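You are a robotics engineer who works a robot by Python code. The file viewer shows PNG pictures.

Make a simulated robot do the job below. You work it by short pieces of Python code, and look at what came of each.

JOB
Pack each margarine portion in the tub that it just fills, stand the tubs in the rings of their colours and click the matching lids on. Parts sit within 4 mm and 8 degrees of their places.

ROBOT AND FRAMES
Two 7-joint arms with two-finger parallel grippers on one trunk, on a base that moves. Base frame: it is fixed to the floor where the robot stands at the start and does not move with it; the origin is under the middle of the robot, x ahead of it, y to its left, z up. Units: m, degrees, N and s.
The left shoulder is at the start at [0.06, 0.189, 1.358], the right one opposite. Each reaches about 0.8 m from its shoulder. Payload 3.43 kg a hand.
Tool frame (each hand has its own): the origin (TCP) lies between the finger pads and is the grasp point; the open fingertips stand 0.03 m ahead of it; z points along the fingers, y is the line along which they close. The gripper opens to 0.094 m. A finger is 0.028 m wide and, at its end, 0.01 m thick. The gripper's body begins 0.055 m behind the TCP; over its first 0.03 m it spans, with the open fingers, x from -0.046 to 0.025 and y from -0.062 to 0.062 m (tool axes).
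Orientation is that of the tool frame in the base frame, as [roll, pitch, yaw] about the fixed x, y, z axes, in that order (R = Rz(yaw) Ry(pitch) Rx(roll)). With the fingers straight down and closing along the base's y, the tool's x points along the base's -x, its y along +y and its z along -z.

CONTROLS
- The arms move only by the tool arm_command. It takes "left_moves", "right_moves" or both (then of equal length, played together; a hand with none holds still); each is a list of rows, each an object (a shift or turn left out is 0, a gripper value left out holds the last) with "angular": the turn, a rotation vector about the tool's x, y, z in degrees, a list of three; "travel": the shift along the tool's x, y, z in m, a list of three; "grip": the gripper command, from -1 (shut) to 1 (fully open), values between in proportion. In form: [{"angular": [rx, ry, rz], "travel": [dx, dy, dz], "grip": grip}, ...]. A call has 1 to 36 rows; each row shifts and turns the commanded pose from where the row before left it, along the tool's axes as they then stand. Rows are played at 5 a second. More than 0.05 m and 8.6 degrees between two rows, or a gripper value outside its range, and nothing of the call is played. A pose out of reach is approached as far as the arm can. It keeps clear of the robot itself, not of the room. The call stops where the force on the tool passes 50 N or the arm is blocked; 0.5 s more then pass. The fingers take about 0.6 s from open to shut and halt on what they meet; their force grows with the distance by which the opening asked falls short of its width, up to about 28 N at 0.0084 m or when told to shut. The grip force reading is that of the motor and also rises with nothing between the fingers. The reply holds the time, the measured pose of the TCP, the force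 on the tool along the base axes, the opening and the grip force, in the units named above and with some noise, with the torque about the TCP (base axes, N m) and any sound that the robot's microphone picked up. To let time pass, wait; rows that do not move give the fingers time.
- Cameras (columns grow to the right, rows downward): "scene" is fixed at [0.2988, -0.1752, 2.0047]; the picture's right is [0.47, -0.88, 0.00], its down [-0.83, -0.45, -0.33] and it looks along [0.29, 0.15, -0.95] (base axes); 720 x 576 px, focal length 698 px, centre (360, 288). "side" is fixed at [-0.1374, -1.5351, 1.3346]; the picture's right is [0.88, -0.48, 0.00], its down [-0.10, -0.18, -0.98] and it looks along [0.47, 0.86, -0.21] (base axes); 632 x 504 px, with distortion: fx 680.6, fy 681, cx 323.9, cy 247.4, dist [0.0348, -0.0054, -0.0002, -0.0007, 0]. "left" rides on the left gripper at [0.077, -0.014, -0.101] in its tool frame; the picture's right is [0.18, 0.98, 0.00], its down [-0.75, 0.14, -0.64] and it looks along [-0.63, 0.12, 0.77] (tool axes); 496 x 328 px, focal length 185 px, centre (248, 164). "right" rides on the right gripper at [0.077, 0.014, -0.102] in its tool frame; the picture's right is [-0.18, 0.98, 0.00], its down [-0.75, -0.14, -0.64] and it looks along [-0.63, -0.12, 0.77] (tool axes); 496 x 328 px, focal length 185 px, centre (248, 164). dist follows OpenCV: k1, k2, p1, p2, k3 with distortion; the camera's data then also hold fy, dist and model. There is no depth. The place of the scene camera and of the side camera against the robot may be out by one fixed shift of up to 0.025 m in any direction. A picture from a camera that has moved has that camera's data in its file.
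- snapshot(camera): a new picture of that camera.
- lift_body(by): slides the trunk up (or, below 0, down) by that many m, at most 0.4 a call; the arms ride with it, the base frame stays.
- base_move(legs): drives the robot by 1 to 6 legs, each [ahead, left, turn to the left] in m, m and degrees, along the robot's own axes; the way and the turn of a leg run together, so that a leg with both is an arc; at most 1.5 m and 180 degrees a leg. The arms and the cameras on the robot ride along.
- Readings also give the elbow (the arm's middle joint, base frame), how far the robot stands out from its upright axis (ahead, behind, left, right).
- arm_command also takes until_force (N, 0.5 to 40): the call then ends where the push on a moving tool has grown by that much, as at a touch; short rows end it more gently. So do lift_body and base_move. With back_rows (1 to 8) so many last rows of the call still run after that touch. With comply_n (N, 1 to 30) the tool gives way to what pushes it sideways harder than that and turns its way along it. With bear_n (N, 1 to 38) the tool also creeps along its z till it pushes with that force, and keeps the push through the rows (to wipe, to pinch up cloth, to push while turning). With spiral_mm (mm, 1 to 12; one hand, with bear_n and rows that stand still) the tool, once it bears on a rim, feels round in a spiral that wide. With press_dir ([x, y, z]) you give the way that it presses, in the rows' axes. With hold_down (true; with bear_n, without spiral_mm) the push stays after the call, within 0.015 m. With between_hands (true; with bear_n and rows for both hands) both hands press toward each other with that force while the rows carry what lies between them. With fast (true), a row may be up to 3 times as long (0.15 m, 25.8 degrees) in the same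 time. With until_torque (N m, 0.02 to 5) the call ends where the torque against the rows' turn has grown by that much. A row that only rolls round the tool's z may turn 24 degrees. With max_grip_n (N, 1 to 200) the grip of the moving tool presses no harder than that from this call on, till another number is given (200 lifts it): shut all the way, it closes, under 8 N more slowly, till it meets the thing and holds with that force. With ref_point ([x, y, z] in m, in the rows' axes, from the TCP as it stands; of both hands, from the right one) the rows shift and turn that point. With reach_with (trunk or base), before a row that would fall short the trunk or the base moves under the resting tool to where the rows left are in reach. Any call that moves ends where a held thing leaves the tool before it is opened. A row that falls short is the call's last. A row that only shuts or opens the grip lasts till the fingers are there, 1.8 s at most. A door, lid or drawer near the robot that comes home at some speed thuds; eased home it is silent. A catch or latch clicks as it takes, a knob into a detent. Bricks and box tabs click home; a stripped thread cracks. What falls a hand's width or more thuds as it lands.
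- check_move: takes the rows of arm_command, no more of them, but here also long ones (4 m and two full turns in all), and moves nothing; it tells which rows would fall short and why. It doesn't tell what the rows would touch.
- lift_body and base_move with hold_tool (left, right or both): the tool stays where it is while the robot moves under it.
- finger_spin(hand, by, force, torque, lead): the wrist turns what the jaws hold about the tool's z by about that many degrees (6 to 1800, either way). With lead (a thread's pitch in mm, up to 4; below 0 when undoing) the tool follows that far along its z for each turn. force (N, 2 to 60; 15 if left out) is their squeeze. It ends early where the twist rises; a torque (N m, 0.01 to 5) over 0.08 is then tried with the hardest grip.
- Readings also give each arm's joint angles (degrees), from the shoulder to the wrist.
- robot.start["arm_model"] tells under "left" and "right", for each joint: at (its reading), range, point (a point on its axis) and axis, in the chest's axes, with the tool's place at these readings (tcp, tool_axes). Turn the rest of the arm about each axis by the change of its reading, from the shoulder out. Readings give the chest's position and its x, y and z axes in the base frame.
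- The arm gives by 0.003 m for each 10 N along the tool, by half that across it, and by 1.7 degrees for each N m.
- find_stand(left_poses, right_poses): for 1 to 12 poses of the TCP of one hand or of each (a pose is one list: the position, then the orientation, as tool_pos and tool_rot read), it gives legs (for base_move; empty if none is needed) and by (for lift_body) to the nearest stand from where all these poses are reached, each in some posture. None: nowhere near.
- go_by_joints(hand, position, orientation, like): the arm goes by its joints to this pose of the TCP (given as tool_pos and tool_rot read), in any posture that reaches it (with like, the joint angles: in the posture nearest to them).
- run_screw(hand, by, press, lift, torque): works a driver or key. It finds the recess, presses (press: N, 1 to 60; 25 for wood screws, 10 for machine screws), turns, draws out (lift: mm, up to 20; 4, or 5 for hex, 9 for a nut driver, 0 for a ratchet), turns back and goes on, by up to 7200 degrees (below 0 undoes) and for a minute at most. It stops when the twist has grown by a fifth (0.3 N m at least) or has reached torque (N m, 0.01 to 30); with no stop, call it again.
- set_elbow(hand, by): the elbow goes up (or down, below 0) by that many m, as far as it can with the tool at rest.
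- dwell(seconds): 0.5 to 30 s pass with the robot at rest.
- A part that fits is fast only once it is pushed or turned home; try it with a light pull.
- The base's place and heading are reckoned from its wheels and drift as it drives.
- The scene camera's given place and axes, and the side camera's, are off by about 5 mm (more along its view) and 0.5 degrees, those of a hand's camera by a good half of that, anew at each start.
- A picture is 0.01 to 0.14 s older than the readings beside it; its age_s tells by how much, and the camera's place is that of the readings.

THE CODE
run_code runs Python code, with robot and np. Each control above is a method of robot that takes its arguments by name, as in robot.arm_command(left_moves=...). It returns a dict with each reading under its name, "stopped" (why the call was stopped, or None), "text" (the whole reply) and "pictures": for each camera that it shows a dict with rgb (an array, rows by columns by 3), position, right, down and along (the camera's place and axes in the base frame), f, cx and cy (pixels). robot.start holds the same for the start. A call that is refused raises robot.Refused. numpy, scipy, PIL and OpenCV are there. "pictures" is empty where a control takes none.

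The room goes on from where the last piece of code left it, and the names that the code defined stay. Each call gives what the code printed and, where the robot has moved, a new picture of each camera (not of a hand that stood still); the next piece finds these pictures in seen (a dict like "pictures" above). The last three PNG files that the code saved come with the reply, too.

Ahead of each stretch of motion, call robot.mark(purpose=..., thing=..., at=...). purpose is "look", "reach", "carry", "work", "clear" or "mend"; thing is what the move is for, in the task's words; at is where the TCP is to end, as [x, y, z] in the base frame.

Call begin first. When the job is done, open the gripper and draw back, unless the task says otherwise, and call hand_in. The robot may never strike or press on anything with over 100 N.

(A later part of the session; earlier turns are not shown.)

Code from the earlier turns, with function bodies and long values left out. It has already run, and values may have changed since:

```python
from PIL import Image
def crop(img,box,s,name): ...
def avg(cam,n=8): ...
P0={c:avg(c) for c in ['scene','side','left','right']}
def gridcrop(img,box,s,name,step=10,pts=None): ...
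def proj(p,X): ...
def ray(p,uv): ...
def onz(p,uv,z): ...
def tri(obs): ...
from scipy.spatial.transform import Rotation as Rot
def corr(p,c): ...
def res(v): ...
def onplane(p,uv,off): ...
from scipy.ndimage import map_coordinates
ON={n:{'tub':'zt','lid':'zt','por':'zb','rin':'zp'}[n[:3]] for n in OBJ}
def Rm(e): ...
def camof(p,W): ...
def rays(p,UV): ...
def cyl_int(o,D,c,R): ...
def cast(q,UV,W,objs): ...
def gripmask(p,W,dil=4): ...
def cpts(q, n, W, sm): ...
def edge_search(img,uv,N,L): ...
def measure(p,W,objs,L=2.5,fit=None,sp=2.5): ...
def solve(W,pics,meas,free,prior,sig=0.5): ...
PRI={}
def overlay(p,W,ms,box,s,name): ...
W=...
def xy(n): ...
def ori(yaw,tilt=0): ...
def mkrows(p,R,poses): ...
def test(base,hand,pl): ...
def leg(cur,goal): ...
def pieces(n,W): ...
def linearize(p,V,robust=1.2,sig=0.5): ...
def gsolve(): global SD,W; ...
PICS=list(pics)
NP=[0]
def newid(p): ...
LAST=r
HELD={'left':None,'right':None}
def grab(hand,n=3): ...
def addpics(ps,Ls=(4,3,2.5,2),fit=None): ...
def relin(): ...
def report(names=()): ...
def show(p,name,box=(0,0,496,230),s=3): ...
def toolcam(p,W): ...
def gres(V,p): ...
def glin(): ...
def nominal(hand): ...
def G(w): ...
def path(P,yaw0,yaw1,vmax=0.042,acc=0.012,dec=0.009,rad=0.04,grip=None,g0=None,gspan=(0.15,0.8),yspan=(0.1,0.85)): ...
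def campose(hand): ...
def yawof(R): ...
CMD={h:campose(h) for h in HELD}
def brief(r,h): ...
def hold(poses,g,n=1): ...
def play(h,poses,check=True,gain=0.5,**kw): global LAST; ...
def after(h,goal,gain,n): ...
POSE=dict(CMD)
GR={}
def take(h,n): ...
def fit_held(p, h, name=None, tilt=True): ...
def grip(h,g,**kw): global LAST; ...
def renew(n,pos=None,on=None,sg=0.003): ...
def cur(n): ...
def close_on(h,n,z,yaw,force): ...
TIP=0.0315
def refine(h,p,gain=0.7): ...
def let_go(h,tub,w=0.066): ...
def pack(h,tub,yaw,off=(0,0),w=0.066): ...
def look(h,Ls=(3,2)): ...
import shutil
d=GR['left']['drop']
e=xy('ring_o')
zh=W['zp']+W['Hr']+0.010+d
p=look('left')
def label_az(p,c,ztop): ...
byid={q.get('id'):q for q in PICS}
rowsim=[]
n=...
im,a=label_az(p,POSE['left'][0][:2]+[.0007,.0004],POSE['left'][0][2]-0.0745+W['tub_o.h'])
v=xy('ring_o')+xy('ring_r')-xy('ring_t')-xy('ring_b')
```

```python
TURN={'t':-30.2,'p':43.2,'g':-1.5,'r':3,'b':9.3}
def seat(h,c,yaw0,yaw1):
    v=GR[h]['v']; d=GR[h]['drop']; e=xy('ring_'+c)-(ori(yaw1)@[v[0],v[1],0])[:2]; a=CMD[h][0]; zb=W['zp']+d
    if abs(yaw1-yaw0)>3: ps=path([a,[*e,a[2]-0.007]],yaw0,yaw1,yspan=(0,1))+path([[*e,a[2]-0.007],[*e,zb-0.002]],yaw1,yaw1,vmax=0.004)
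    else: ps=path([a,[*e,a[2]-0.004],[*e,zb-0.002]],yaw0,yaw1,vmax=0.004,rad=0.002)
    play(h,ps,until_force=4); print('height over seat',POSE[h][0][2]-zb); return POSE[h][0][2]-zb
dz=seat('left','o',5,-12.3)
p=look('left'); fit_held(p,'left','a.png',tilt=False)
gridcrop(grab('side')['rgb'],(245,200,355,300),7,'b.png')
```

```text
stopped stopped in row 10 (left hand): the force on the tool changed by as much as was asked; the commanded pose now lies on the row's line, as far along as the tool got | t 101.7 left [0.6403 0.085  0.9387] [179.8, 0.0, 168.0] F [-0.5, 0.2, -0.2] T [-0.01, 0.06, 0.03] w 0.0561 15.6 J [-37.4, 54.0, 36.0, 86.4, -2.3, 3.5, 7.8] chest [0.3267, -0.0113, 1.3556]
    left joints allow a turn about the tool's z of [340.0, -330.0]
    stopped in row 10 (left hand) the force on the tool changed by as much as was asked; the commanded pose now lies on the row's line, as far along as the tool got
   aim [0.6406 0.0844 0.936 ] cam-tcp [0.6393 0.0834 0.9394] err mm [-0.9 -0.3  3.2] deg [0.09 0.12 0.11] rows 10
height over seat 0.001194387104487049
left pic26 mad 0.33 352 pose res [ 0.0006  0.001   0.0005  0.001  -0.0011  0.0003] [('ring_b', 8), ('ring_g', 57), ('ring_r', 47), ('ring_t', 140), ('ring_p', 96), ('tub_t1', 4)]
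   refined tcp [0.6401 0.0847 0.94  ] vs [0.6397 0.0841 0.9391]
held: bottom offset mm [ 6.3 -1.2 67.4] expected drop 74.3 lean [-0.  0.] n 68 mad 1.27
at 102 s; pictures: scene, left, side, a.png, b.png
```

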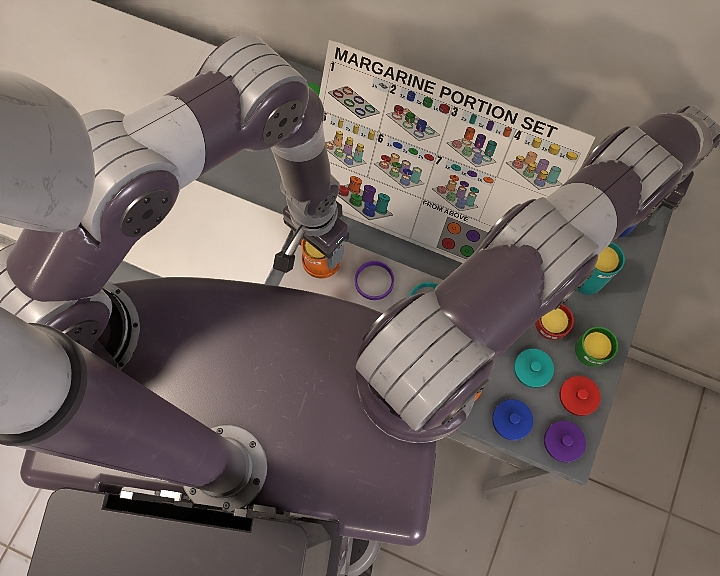

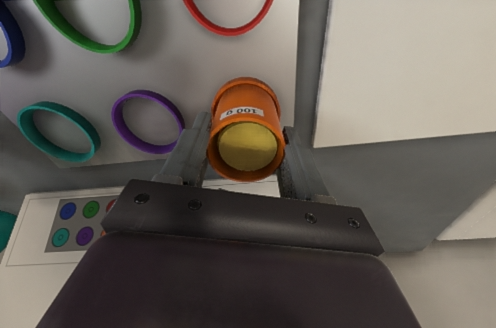

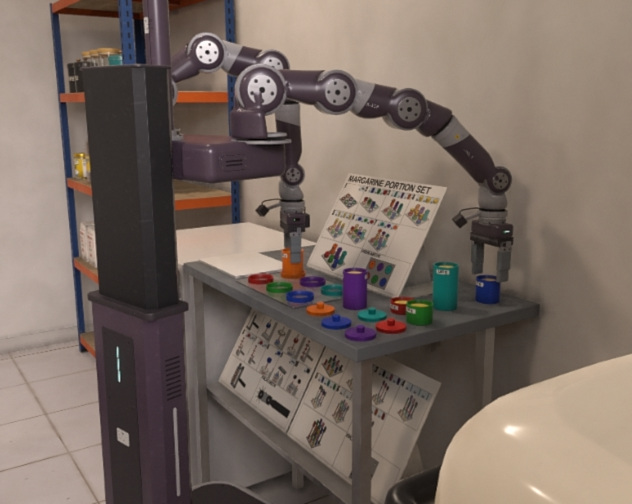

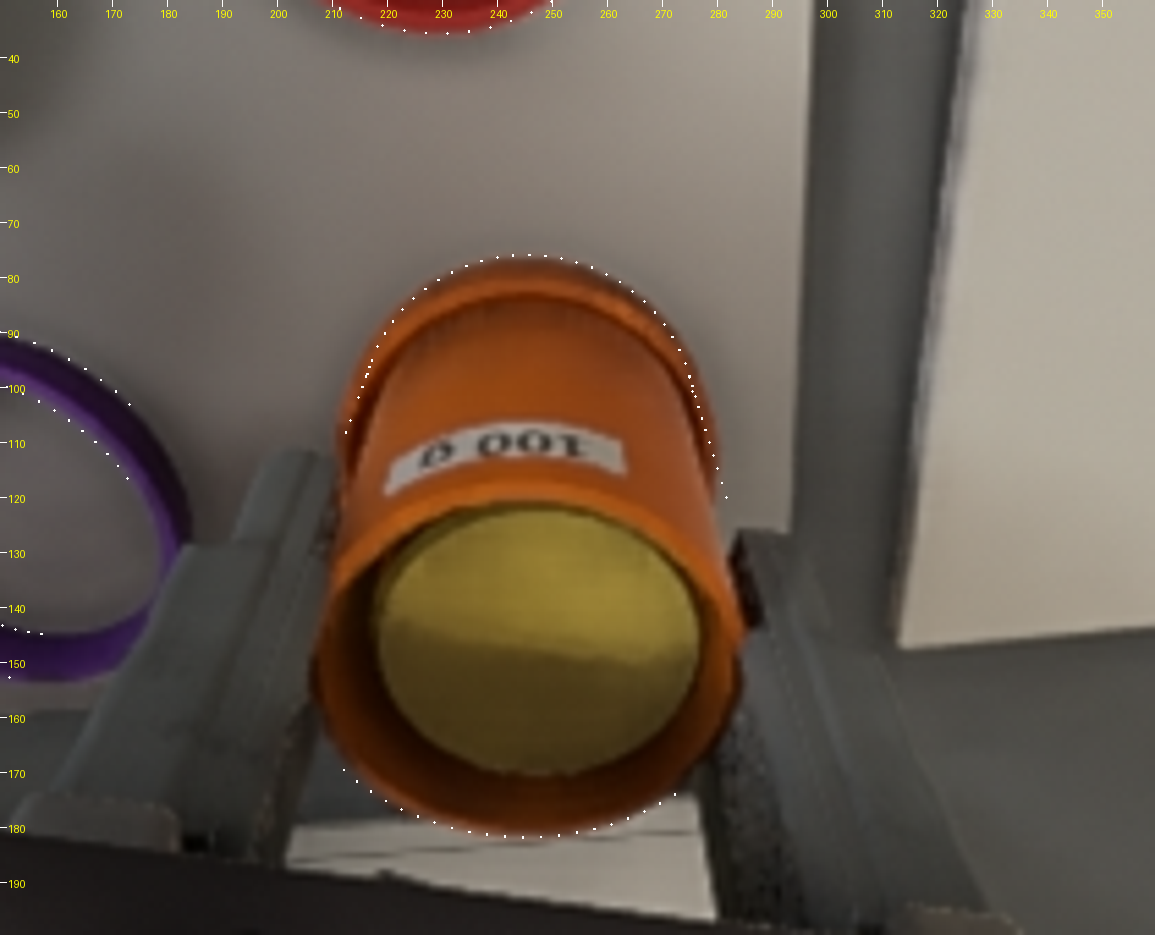

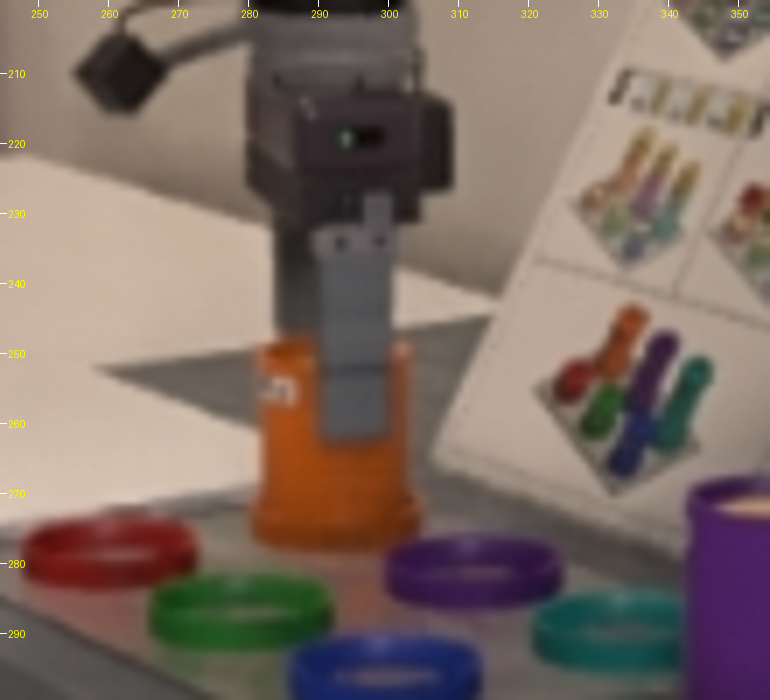

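```python
import inspect
_measure=measure
def colof(n): return 'y' if n[:3]=='por' else n.split('_')[1][0]
def measure(p,W,objs,L=2.5,fit=None,sp=2.5):
    out=[]; q=camof(p,W)
    for n,sm,e,N in _measure(p,W,objs,L,fit,sp):
        same=np.array([colof(o)==colof(n) and o!=n for o in objs]+[False]); k=~same[cast(q,e+1.5*N,W,objs)[1]]&~same[cast(q,e+3*N,W,objs)[1]]
        if k.sum()>=4: out.append((n,sm[k],e[k],N[k]))
    return out
def release_tub(h,c,w=0.074):
    robot.mark(purpose='clear',thing={'r':'red','g':'green','b':'blue','o':'orange','p':'purple','t':'teal'}[c]+' tub',at=(CMD[h][0]+[0,0,0.06]).tolist())
    grip(h,G(w)); HELD[h]=None; m=renew(GR[h]['n'],xy('ring_'+c),'zp',0.002)
    p=look(h); print('tub off ring mm',((xy(m)-xy('ring_'+c))*1000).round(1)); show(p,'a.png',s=2.4); return p
p=release_tub('left','o')
a=CMD['left'][0]; e=[0.68,0.31,1.03]
robot.mark(purpose='clear',thing='orange tub',at=e)
play('left',path([a,[a[0],a[1],1.01],e],-12.3,0,rad=0.035))
def test(base,hand,pl):
    c=np.array(LAST['chest position']); ax=LAST['chest axes'][0]; A=Rot.from_euler('z',np.arctan2(ax[1],ax[0])).as_matrix(); B=Rot.from_euler('z',base[2],degrees=True).as_matrix(); o=np.array([base[0],base[1],0])
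    poses=[(A@B.T@(np.r_[xy(n) if isinstance(n,str) else n,z]-o)+[c[0],c[1],0],A@B.T@ori(yaw)) for n,z,yaw in pl]
    print(hand,[a[0] for a in pl],robot.check_move(**{hand+'_moves':mkrows(*CMD[hand],poses)})['text'][:300])
for base in[(0.31,0.03,-10),(0.315,0.03,-6)]:
    print(base)
    test(base,'right',[('ring_t',1.04,0),('ring_b',1.0,9),('ring_b',.92,9),('tub_t',1.02,15),('tub_t',.96,15),('ring_t',1.02,-15),('tub_p',.95,-25),('ring_p',.95,18)])
    test(base,'right',[('ring_t',1.04,0),('ring_g',1.03,0),('ring_g',.91,0),('ring_r',1.03,5),('ring_r',.905,5),('lid_o',1.0,5),('lid_o',.897,5),('ring_o',1.03,5),('lid_p',.897,0)])
    test(base,'left',[('lid_g',1.0,5),('lid_g',.897,5),('por_o',1.02,0),('ring_g',1.02,-30),('ring_g',.93,-30)])
```

```text
stopped None | t 102.2 left [0.6403 0.0847 0.9389] [179.8, -0.1, 168.0] F [-0.4, -1.1, 0.8] T [0.02, 0.0, 0.02] w 0.0741 0.1 J [-37.4, 54.0, 36.0, 86.4, -2.3, 3.6, 7.8] chest [0.3268, -0.0116, 1.3556]
    left_mean force [-0.3, 0.21, 0.17]
    right_mean force [-0.2, 0.18, -0.12]
    left joints allow a turn about the tool's z of [340.0, -330.0]
   aim [0.64   0.0845 0.9397] cam-tcp [0.6394 0.0834 0.9396] err mm [-0.2 -0.6 -0.4] deg [0.05 0.04 0.02] rows 1
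left pic27 mad 0.31 427 pose res [ 0.0006  0.0009  0.0002 -0.0004 -0.0006  0.0005] [('ring_b', 9), ('ring_g', 59), ('ring_r', 47), ('ring_t', 139), ('ring_p', 82), ('ring_o', 52), ('tub_t1', 4), ('tub_o2', 35)]
   refined tcp [0.6401 0.0844 0.9398] vs [0.6398 0.0839 0.9393]
tub off ring mm [0.9 0.7]
stopped None | t 104.8 left [0.6802 0.3103 1.0298] [179.9, 0.1, 179.8] F [0.1, -1.0, 1.6] T [0.0, -0.01, 0.0] w 0.0741 0.0 J [-1.1, 43.1, 29.9, 90.1, 0.1, 16.7, -19.0] chest [0.3265, -0.0101, 1.3551]
    left joints allow a turn about the tool's z of [150.0, -190.0]
   aim [0.68 0.31 1.03] cam-tcp [0.6802 0.3098 1.0303] err mm [ 0.2 -0.   0.1] deg [ 0.07  0.01 -0.26] rows 11
(0.31, 0.03, -10)
right ['ring_t', 'ring_b', 'ring_b', 'tub_t', 'tub_t', 'ring_t', 'tub_p', 'ring_p'] every row is in reach
right ['ring_t', 'ring_g', 'ring_g', 'ring_r', 'ring_r', 'lid_o', 'lid_o', 'ring_o', 'lid_p'] every row is in reach
left ['lid_g', 'lid_g', 'por_o', 'ring_g', 'ring_g'] every row is in reach
(0.315, 0.03, -6)
right ['ring_t', 'ring_b', 'ring_b', 'tub_t', 'tub_t', 'ring_t', 'tub_p', 'ring_p'] every row is in reach
right ['ring_t', 'ring_g', 'ring_g', 'ring_r', 'ring_r', 'lid_o', 'lid_o', 'ring_o', 'lid_p'] every row is in reach
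left ['lid_g', 'lid_g', 'por_o', 'ring_g', 'ring_g'] every row is in reach
at 105 s; pictures: scene, left, side, a.png
```

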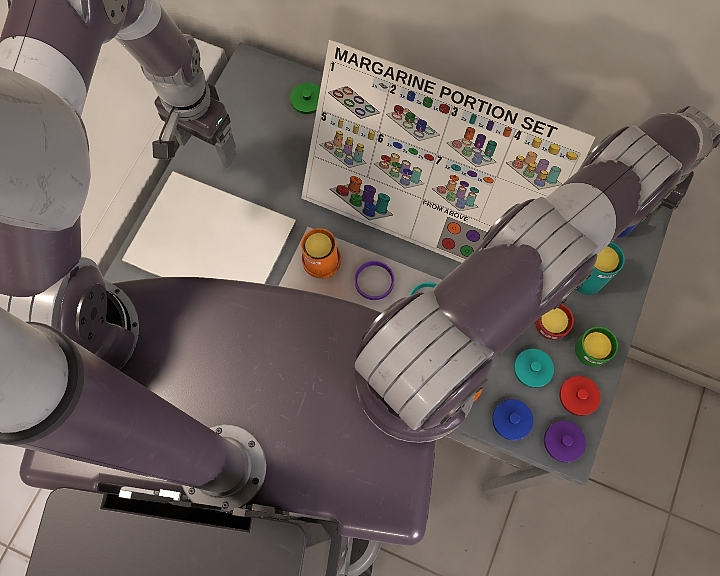

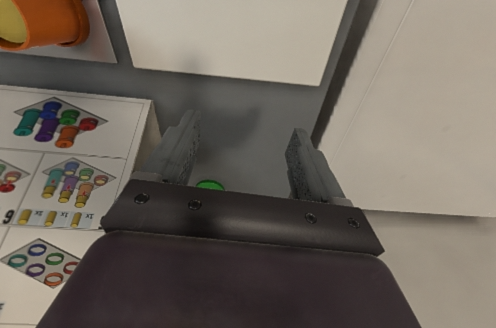

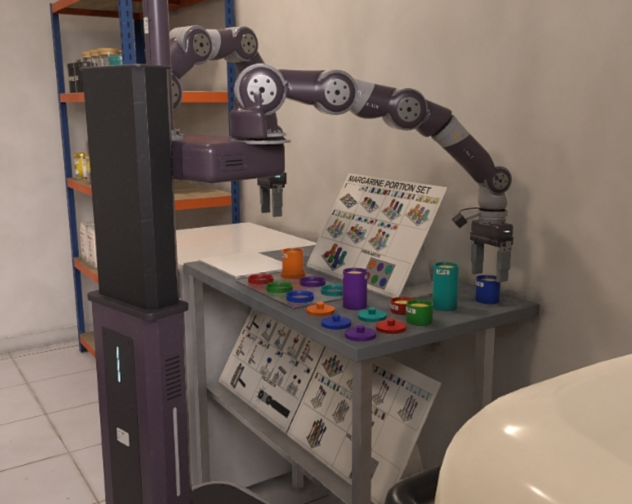

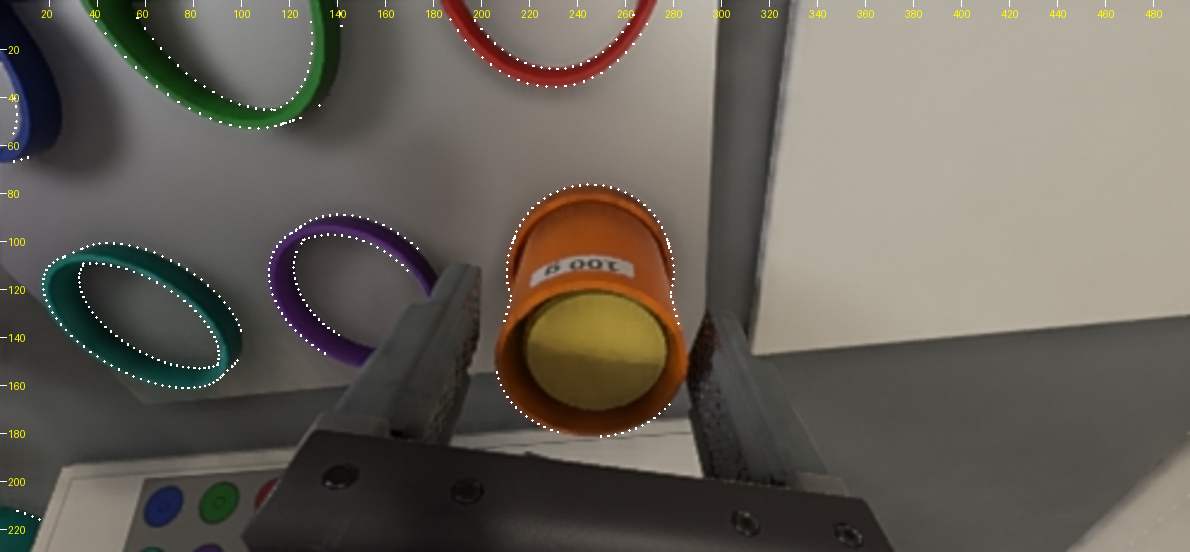

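```python
p=look('right'); n=cur('tub_b'); e=[*xy(n),W['zt']+W['tub_b.h']+TIP-0.024]
robot.mark(purpose='reach',thing='blue tub',at=e)
play('right',hold(path([CMD['right'][0],e],0,0),-1),max_grip_n=18); take('right',n)
d=GR['right']['drop']; a=CMD['right'][0]; z=0.98+d
robot.mark(purpose='carry',thing='blue tub into the blue ring',at=[*xy('ring_b'),W['zp']+d])
play('right',path([a,[a[0],a[1],z],[0.735,-0.345,z],[0.665,-0.14,z-0.012]],0,9.3,rad=0.05,yspan=(0.6,1)))
p=look('right'); fit_held(p,'right','a.png',tilt=False)
```

```text
right pic28 mad 0.12 110 pose res [-0.      0.0002 -0.0004  0.0005  0.001   0.0002] [('tub_b1', 110)]
   refined tcp [ 0.9545 -0.3445  0.9483] vs [ 0.954  -0.3436  0.9488]
stopped None | t 107.5 right [ 0.9516 -0.3434  0.9236] [-180.0, -0.2, -180.0] F [0.0, 0.2, 1.3] T [0.02, 0.01, 0.01] w 0.0569 15.9 J [38.9, 97.4, -2.6, 37.4, -0.2, 47.7, -18.9] chest [0.3266, -0.0101, 1.3551]
    right joints allow a turn about the tool's z of [190.0, -150.0]
   aim [ 0.9528 -0.3435  0.9241] cam-tcp [ 0.9537 -0.3443  0.9236] err mm [ 0.1 -0.4 -0.5] deg [-0.21  0.1   0.03] rows 5
holding tub_b1 {'n': 'tub_b1', 'drop': np.float64(0.06323318857123805)}
stopped None | t 111.9 right [ 0.6653 -0.1393  1.0309] [179.8, -0.1, -170.7] F [-0.1, -0.1, -1.6] T [-0.02, 0.0, 0.0] w 0.0569 16.1 J [12.8, 33.4, 38.2, 121.5, -0.9, -13.1, -1.4] chest [0.3244, -0.0108, 1.3591]
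    right joints allow a turn about the tool's z of [170.0, -170.0]
   aim [ 0.665  -0.14    1.0312] cam-tcp [ 0.6659 -0.1382  1.0325] err mm [0.6 1.3 0.6] deg [0.16 0.14 0.09] rows 17
right pic29 mad 0.19 811 pose res [-0.0003 -0.0003 -0.0011 -0.0014  0.0004 -0.0009] [('ring_b', 57), ('ring_g', 12), ('ring_t', 98), ('ring_p', 150), ('ring_o', 57), ('lid_o', 27), ('lid_b', 14), ('lid_p', 14), ('lid_t', 57), ('lid_r', 72), ('tub_t1', 24), ('tub_p1', 91), ('tub_g1', 61), ('tub_r1', 47), ('tub_o2', 30)]
   refined tcp [ 0.6655 -0.1388  1.0313] vs [ 0.6656 -0.1387  1.0319]
held: bottom offset mm [-0.1 -0.4 63.1] expected drop 63.2 lean [-0. -0.] n 63 mad 0.22
at 112 s; pictures: scene, right, side, a.png
```

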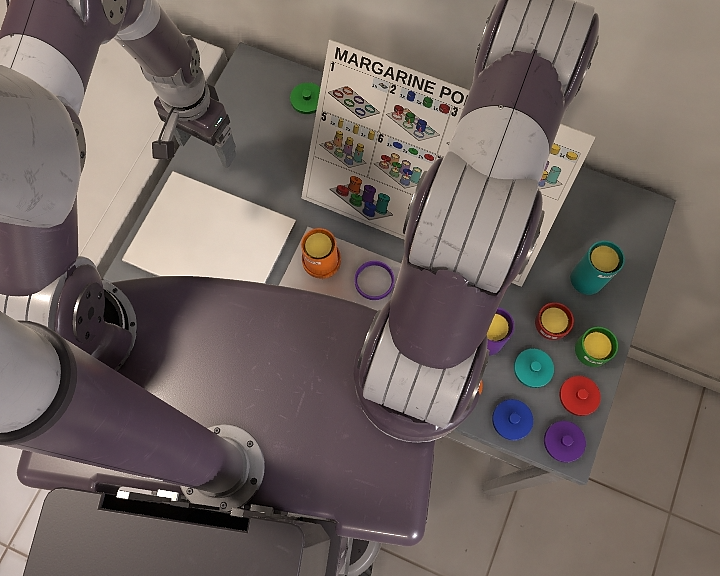

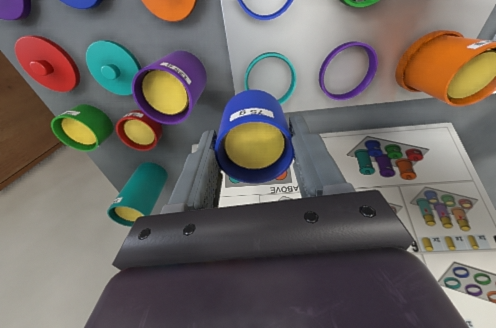

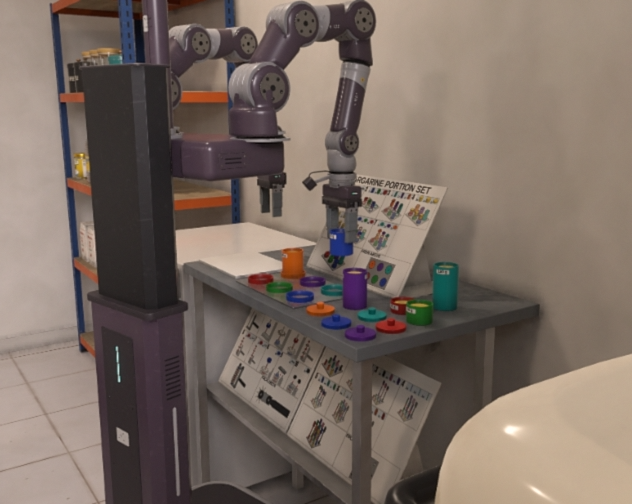

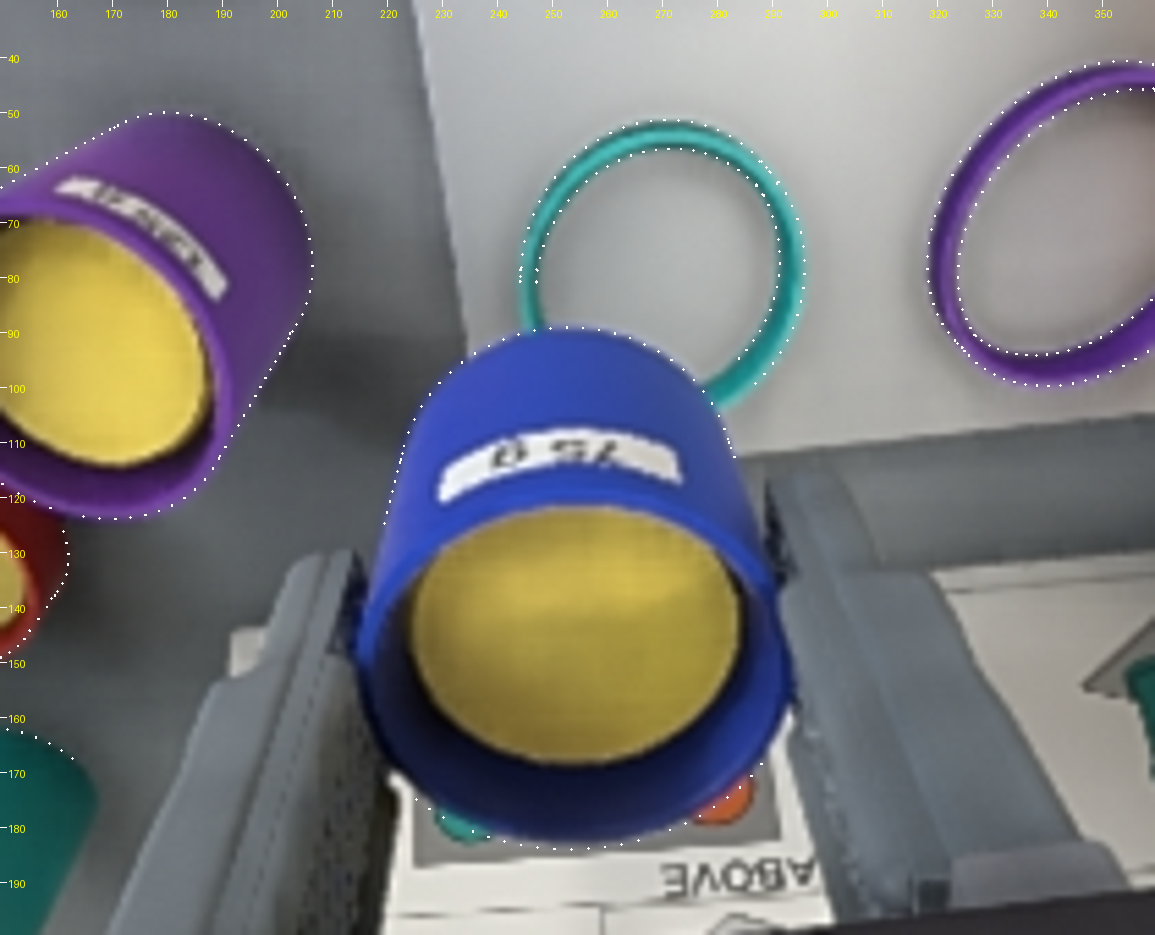

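```python
lg=leg([0.324,-0.010,19.8],[0.31,0.03,-10]); print(lg)
LAST=robot.base_move(legs=[lg],hold_tool='both'); print(LAST['text'])
for k in list(PRI):
    if k.split('.')[0] in ON and k[-1] in 'xy': del PRI[k]
for j,sg in((0,.006),(1,.006),(5,.012)): W['fr1.%d'%j]=0.; PRI['fr1.%d'%j]=(0,sg); PRI['fr0.%d'%j]=(0,2*sg)
FR='fr2'
for h in HELD: CMD[h]=POSE[h]=campose(h)
p=grab('right'); addpics([p],Ls=(6,4,3,2)); relin(); glin(); relin(); refine('right',p); report(['ring_b']); show(p,'a.png')
```

```text
[-0.01065181222908535, 0.041516010595182604, -29.800000000000004]
t: 116.9
left_tool_pos: [0.6797, 0.3129, 1.029]
left_tool_rot: [-179.9, 0.0, -179.9]
left_ft_force: [-0.6, -0.8, 0.3]
left_wrist_torque: [-0.01, 0.0, 0.0]
left_width: 0.0741
left_grasp_force: 0.0
left_joint angles: [30.9, 33.0, 40.5, 103.7, 2.6, 2.8, -23.6]
left_elbow: [0.6344, 0.2956, 1.5027]
right_tool_pos: [0.6659, -0.1361, 1.0312]
right_tool_rot: [-180.0, 0.2, -170.7]
right_ft_force: [-0.5, 0.5, -1.5]
right_wrist_torque: [0.01, -0.01, 0.02]
right_width: 0.0569
right_grasp_force: 16.0
right_joint angles: [-14.9, 41.1, 28.3, 104.6, 0.0, 5.7, -4.3]
right_elbow: [0.6016, -0.1414, 1.5021]
trunk travel left (down, up): [-0.931, 0.059]
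robot x, y, heading: [0.3108, 0.0319, -9.8]
stands out: [0.428, 0.261, 0.397, 0.268]
chest position: [0.3116, 0.0307, 1.3592]
chest axes: [[0.9858, -0.1681, -0.0017], [0.1681, 0.9858, -0.0007], [0.0018, 0.0004, 1.0]]
right pic30 mad 0.18 804 pose res [-0.0008 -0.0009  0.0001 -0.0026  0.0003 -0.003 ] [('ring_b', 55), ('ring_t', 104), ('ring_p', 149), ('ring_o', 57), ('lid_o', 26), ('lid_b', 12), ('lid_p', 15), ('lid_t', 56), ('lid_r', 72), ('tub_t1', 29), ('tub_p1', 95), ('tub_g1', 61), ('tub_r1', 43), ('tub_o2', 30)]
   refined tcp [ 0.6668 -0.1358  1.0306] vs [ 0.6668 -0.1355  1.0304]
left [ 0.0022  0.0007 -0.0033  0.0006 -0.0021 -0.0006] [0.0002 0.0005 0.0008]
right [-0.0042 -0.0034  0.0004  0.0042 -0.0056 -0.0012] [0.0001 0.0005 0.0008]
{'zt': 0.8601, 'zb': 0.8699, 'zp': 0.8639, 'Rt': 0.029, 'Rp': 0.0234, 'Rl': 0.0323, 'Hl': 0.0074, 'Rk': 0.0077, 'Hk': 0.0203, 'Rro': 0.034, 'Rri': 0.03, 'Hr': 0.0112, 'fr0.0': -0.0012, 'fr0.1': 0.0025, 'fr0.5': 0.0025, 'fr1.0': 0.0008, 'fr1.1': -0.0005, 'fr1.5': 0.0027}
ring_b [ 0.5596 -0.1223] 0.0006 0.0004
at 117 s; pictures: scene, right, side, a.png
```

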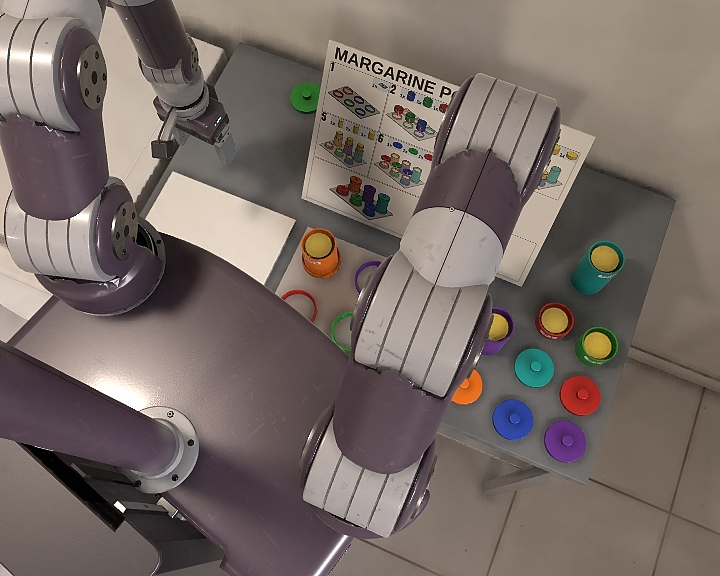

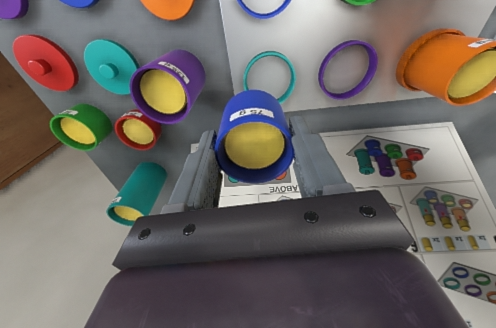

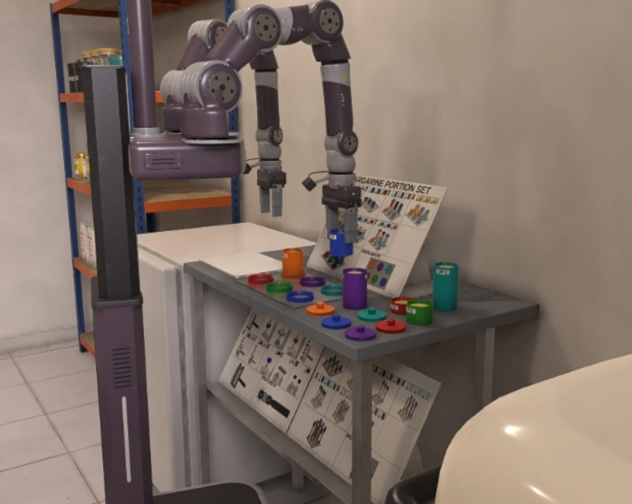

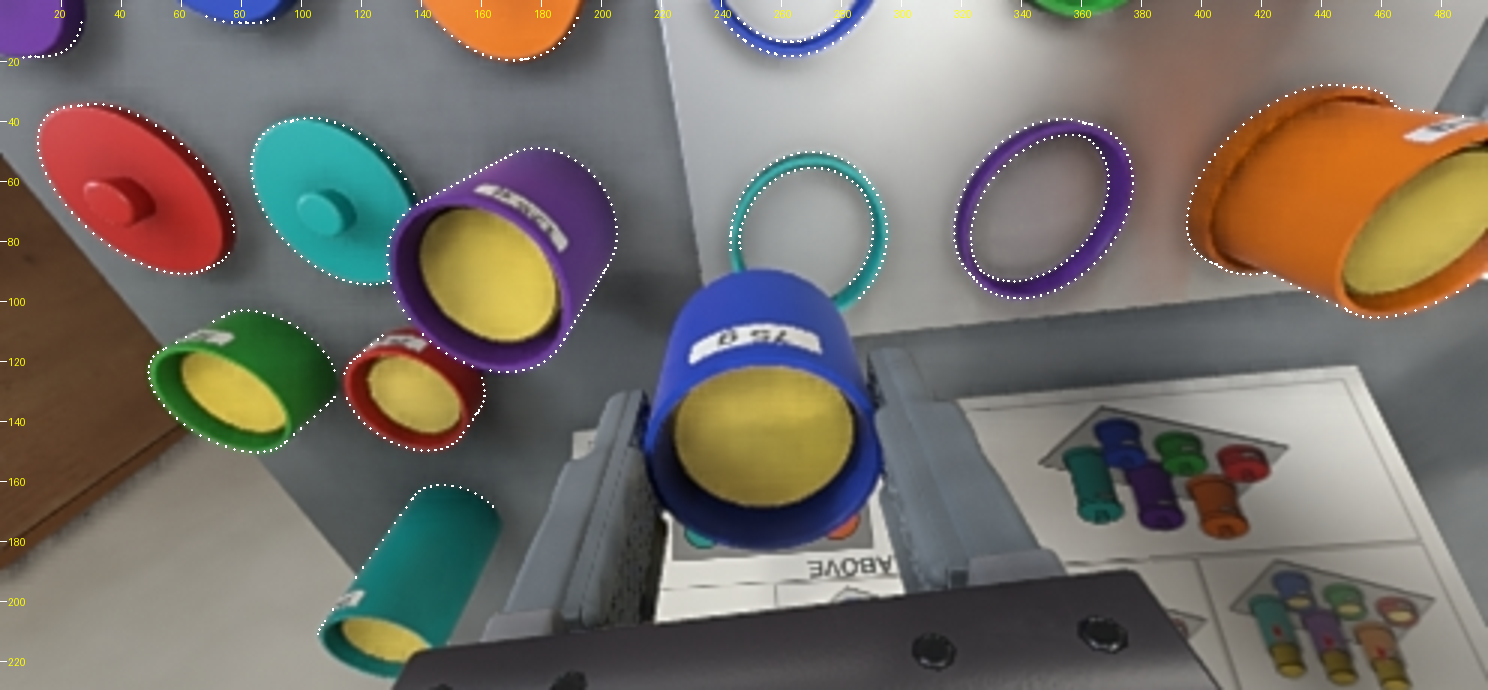

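```python
def newid(p):
    NP[0]+=1; p['id']='pic%d'%NP[0]
    for j in range(6): k='%s.%d'%(p['id'],j); W[k]=0.; PRI[k]=(0,0.0006 if j<3 else np.radians(0.11))
for k in PRI:
    if k[:3]=='pic': PRI[k]=(0,0.0006 if int(k[-1])<3 else np.radians(0.11))
gsolve()
d=GR['right']['drop']; a=CMD['right'][0]; e=xy('ring_b'); zh=W['zp']+W['Hr']+0.009+d
play('right',path([a,[*e,zh+0.03],[*e,zh]],9.3,9.3,rad=0.03))
p=look('right'); print(xy('ring_b')); v=fit_held(p,'right','b.png',tilt=False)
assert np.linalg.norm(v[:2])<0.002
dz=seat('right','b',9.3,9.3)
if dz<0.003: release_tub('right','b')
```

```text
stopped None | t 119.4 right [ 0.5614 -0.1243  0.9478] [-180.0, 0.2, -170.7] F [0.6, 0.2, -0.1] T [-0.02, 0.02, -0.01] w 0.0569 16.2 J [-20.3, 52.1, 39.7, 107.8, 0.0, -19.9, 1.2] chest [0.3109, 0.0309, 1.362]
    right joints allow a turn about the tool's z of [170.0, -170.0]
   aim [ 0.5599 -0.1223  0.9471] cam-tcp [ 0.5603 -0.1238  0.9487] err mm [ 0.9 -1.7  1.3] deg [-0.03 -0.3   0.19] rows 8
right pic31 mad 0.25 782 pose res [ 0.0005  0.0001 -0.0002 -0.0008  0.0037 -0.0008] [('ring_b', 30), ('ring_g', 141), ('ring_r', 97), ('ring_t', 26), ('ring_p', 23), ('ring_o', 43), ('lid_o', 75), ('lid_b', 81), ('lid_p', 26), ('lid_t', 71), ('lid_r', 76), ('tub_p1', 23), ('tub_g1', 48), ('tub_r1', 11), ('tub_o2', 11)]
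   refined tcp [ 0.5605 -0.1239  0.9482] vs [ 0.5607 -0.124   0.9483]
[ 0.5592 -0.1224]
held: bottom offset mm [-0.3 -0.2 64.1] expected drop 63.2 lean [-0.  0.] n 64 mad 0.28
stopped stopped in row 7 (right hand): the force on the tool changed by as much as was asked; the commanded pose now lies on the row's line, as far along as the tool got | t 121.4 right [ 0.558  -0.1229  0.929 ] [-180.0, 0.2, -170.7] F [0.0, 0.4, -0.4] T [0.0, -0.01, 0.01] w 0.0569 15.4 J [-20.8, 55.8, 40.2, 104.6, 0.1, -20.9, 1.6] chest [0.311, 0.0309, 1.362]
    right joints allow a turn about the tool's z of [170.0, -170.0]
    stopped in row 7 (right hand) the force on the tool changed by as much as was asked; the commanded pose now lies on the row's line, as far along as the tool got
   aim [ 0.559  -0.1222  0.9249] cam-tcp [ 0.5588 -0.1226  0.9296] err mm [-0.5 -0.5  4.4] deg [-0.04 -0.16  0.21] rows 7
height over seat 0.0024431668992791478
stopped None | t 121.9 right [ 0.559  -0.122   0.9275] [-179.9, 0.1, -170.7] F [0.3, 0.0, -0.3] T [0.03, 0.01, 0.03] w 0.074 0.2 J [-20.9, 56.0, 40.1, 104.4, 0.2, -20.7, 1.6] chest [0.3109, 0.031, 1.362]
    left_mean force [-0.19, -0.08, -0.14]
    right_mean force [-0.03, 0.07, -0.26]
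    right joints allow a turn about the tool's z of [170.0, -170.0]
   aim [ 0.5585 -0.1227  0.9293] cam-tcp [ 0.559  -0.1224  0.929 ] err mm [ 0.5  0.5 -0.9] deg [-0.04  0.05  0.  ] rows 1
right pic32 mad 0.24 662 pose res [-0.0002  0.0003 -0.     -0.0011  0.0019 -0.0011] [('ring_b', 53), ('ring_g', 106), ('ring_r', 77), ('ring_t', 33), ('ring_o', 30), ('lid_o', 69), ('lid_b', 64), ('lid_p', 8), ('lid_t', 74), ('lid_r', 61), ('tub_p1', 4), ('tub_g1', 43), ('tub_o2', 6), ('tub_b2', 34)]
   refined tcp [ 0.5585 -0.1223  0.9287] vs [ 0.559  -0.1222  0.9284]
tub off ring mm [ 0.8 -0.1]
at 122 s; pictures: scene, right, side, b.png, a.png
```

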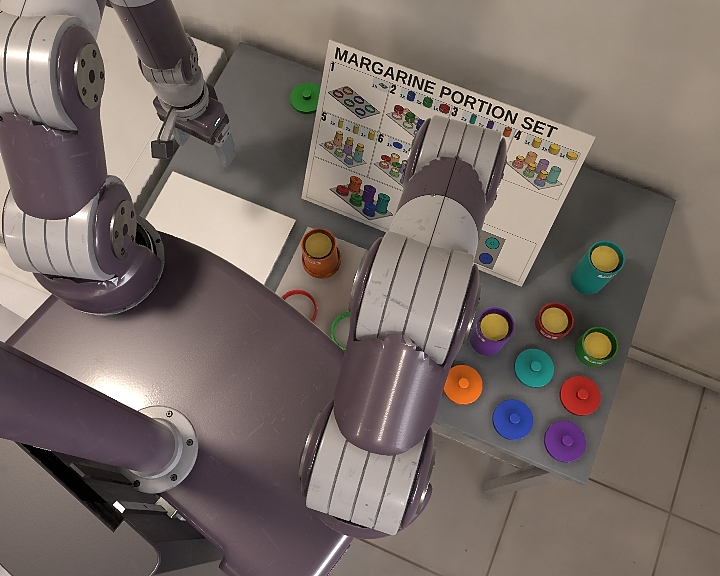

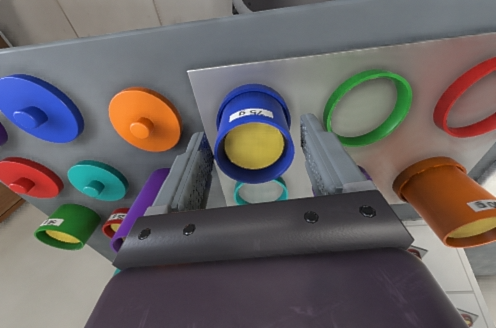

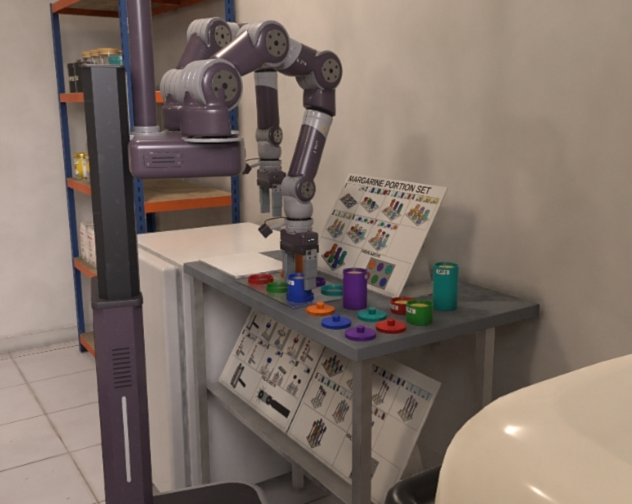

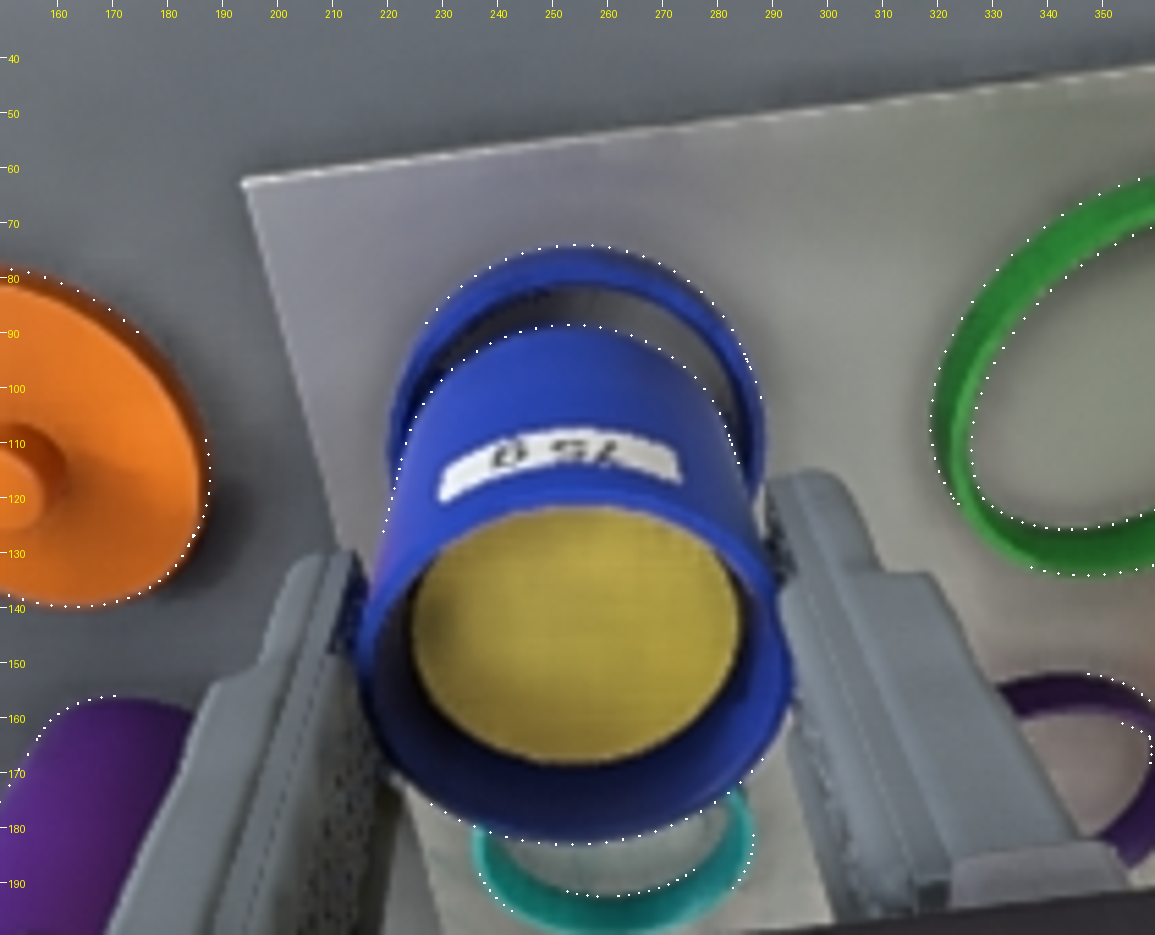

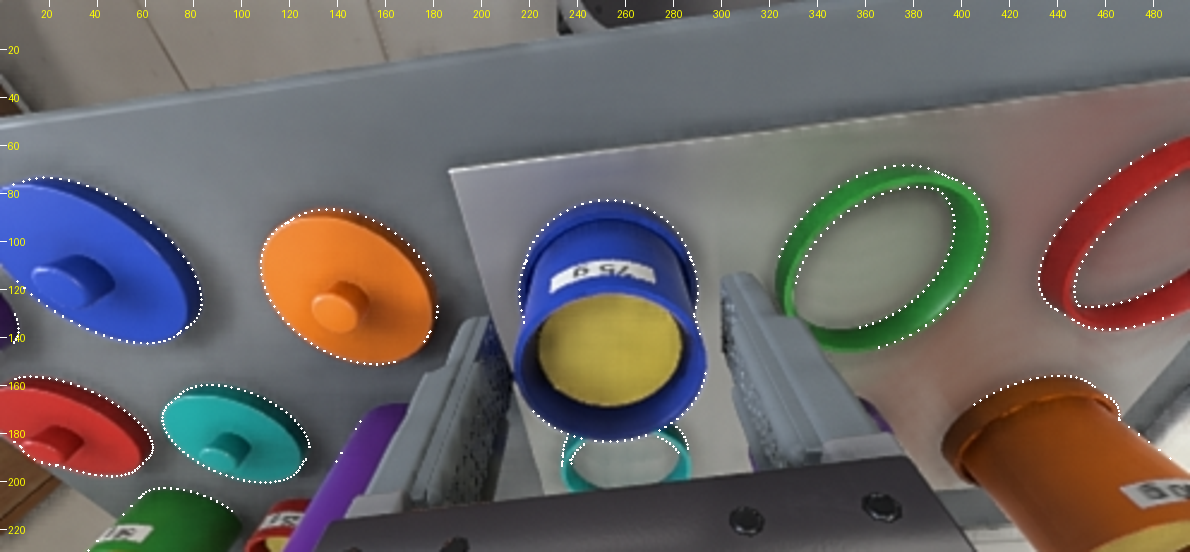

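```python
n=cur('tub_g'); a=CMD['right'][0]; e=[*xy(n),W['zt']+W['tub_g.h']+TIP-0.019]
robot.mark(purpose='reach',thing='green tub',at=e)
play('right',path([a,[a[0],a[1],1.0],[e[0],e[1],1.0],e],9.3,35,rad=0.04,grip=G(0.072),yspan=(0.2,0.75)))
p=look('right'); print(xy(n)); show(p,'b.png',s=2)
```

```text
stopped None | t 125.9 right [ 0.7157 -0.3935  0.9119] [-180.0, -0.3, -145.1] F [-0.2, -0.1, -0.1] T [0.02, -0.03, 0.0] w 0.0711 0.1 J [21.3, 76.8, 14.8, 67.6, -0.5, 20.8, -65.3] chest [0.3117, 0.0294, 1.3625]
    right joints allow a turn about the tool's z of [230.0, -100.0]
   aim [ 0.717  -0.3926  0.913 ] cam-tcp [ 0.715  -0.3944  0.9129] err mm [-1.7 -1.5 -0.5] deg [-0.08  0.31 -0.3 ] rows 15
right pic33 mad 0.18 255 pose res [ 0.0003 -0.     -0.0007  0.0002  0.0032 -0.001 ] [('lid_t', 79), ('lid_r', 44), ('tub_p1', 51), ('tub_g1', 69), ('tub_r1', 12)]
   refined tcp [ 0.715  -0.3945  0.9119] vs [ 0.7153 -0.3941  0.9125]
[ 0.7168 -0.3924]
at 126 s; pictures: scene, right, side, b.png
```

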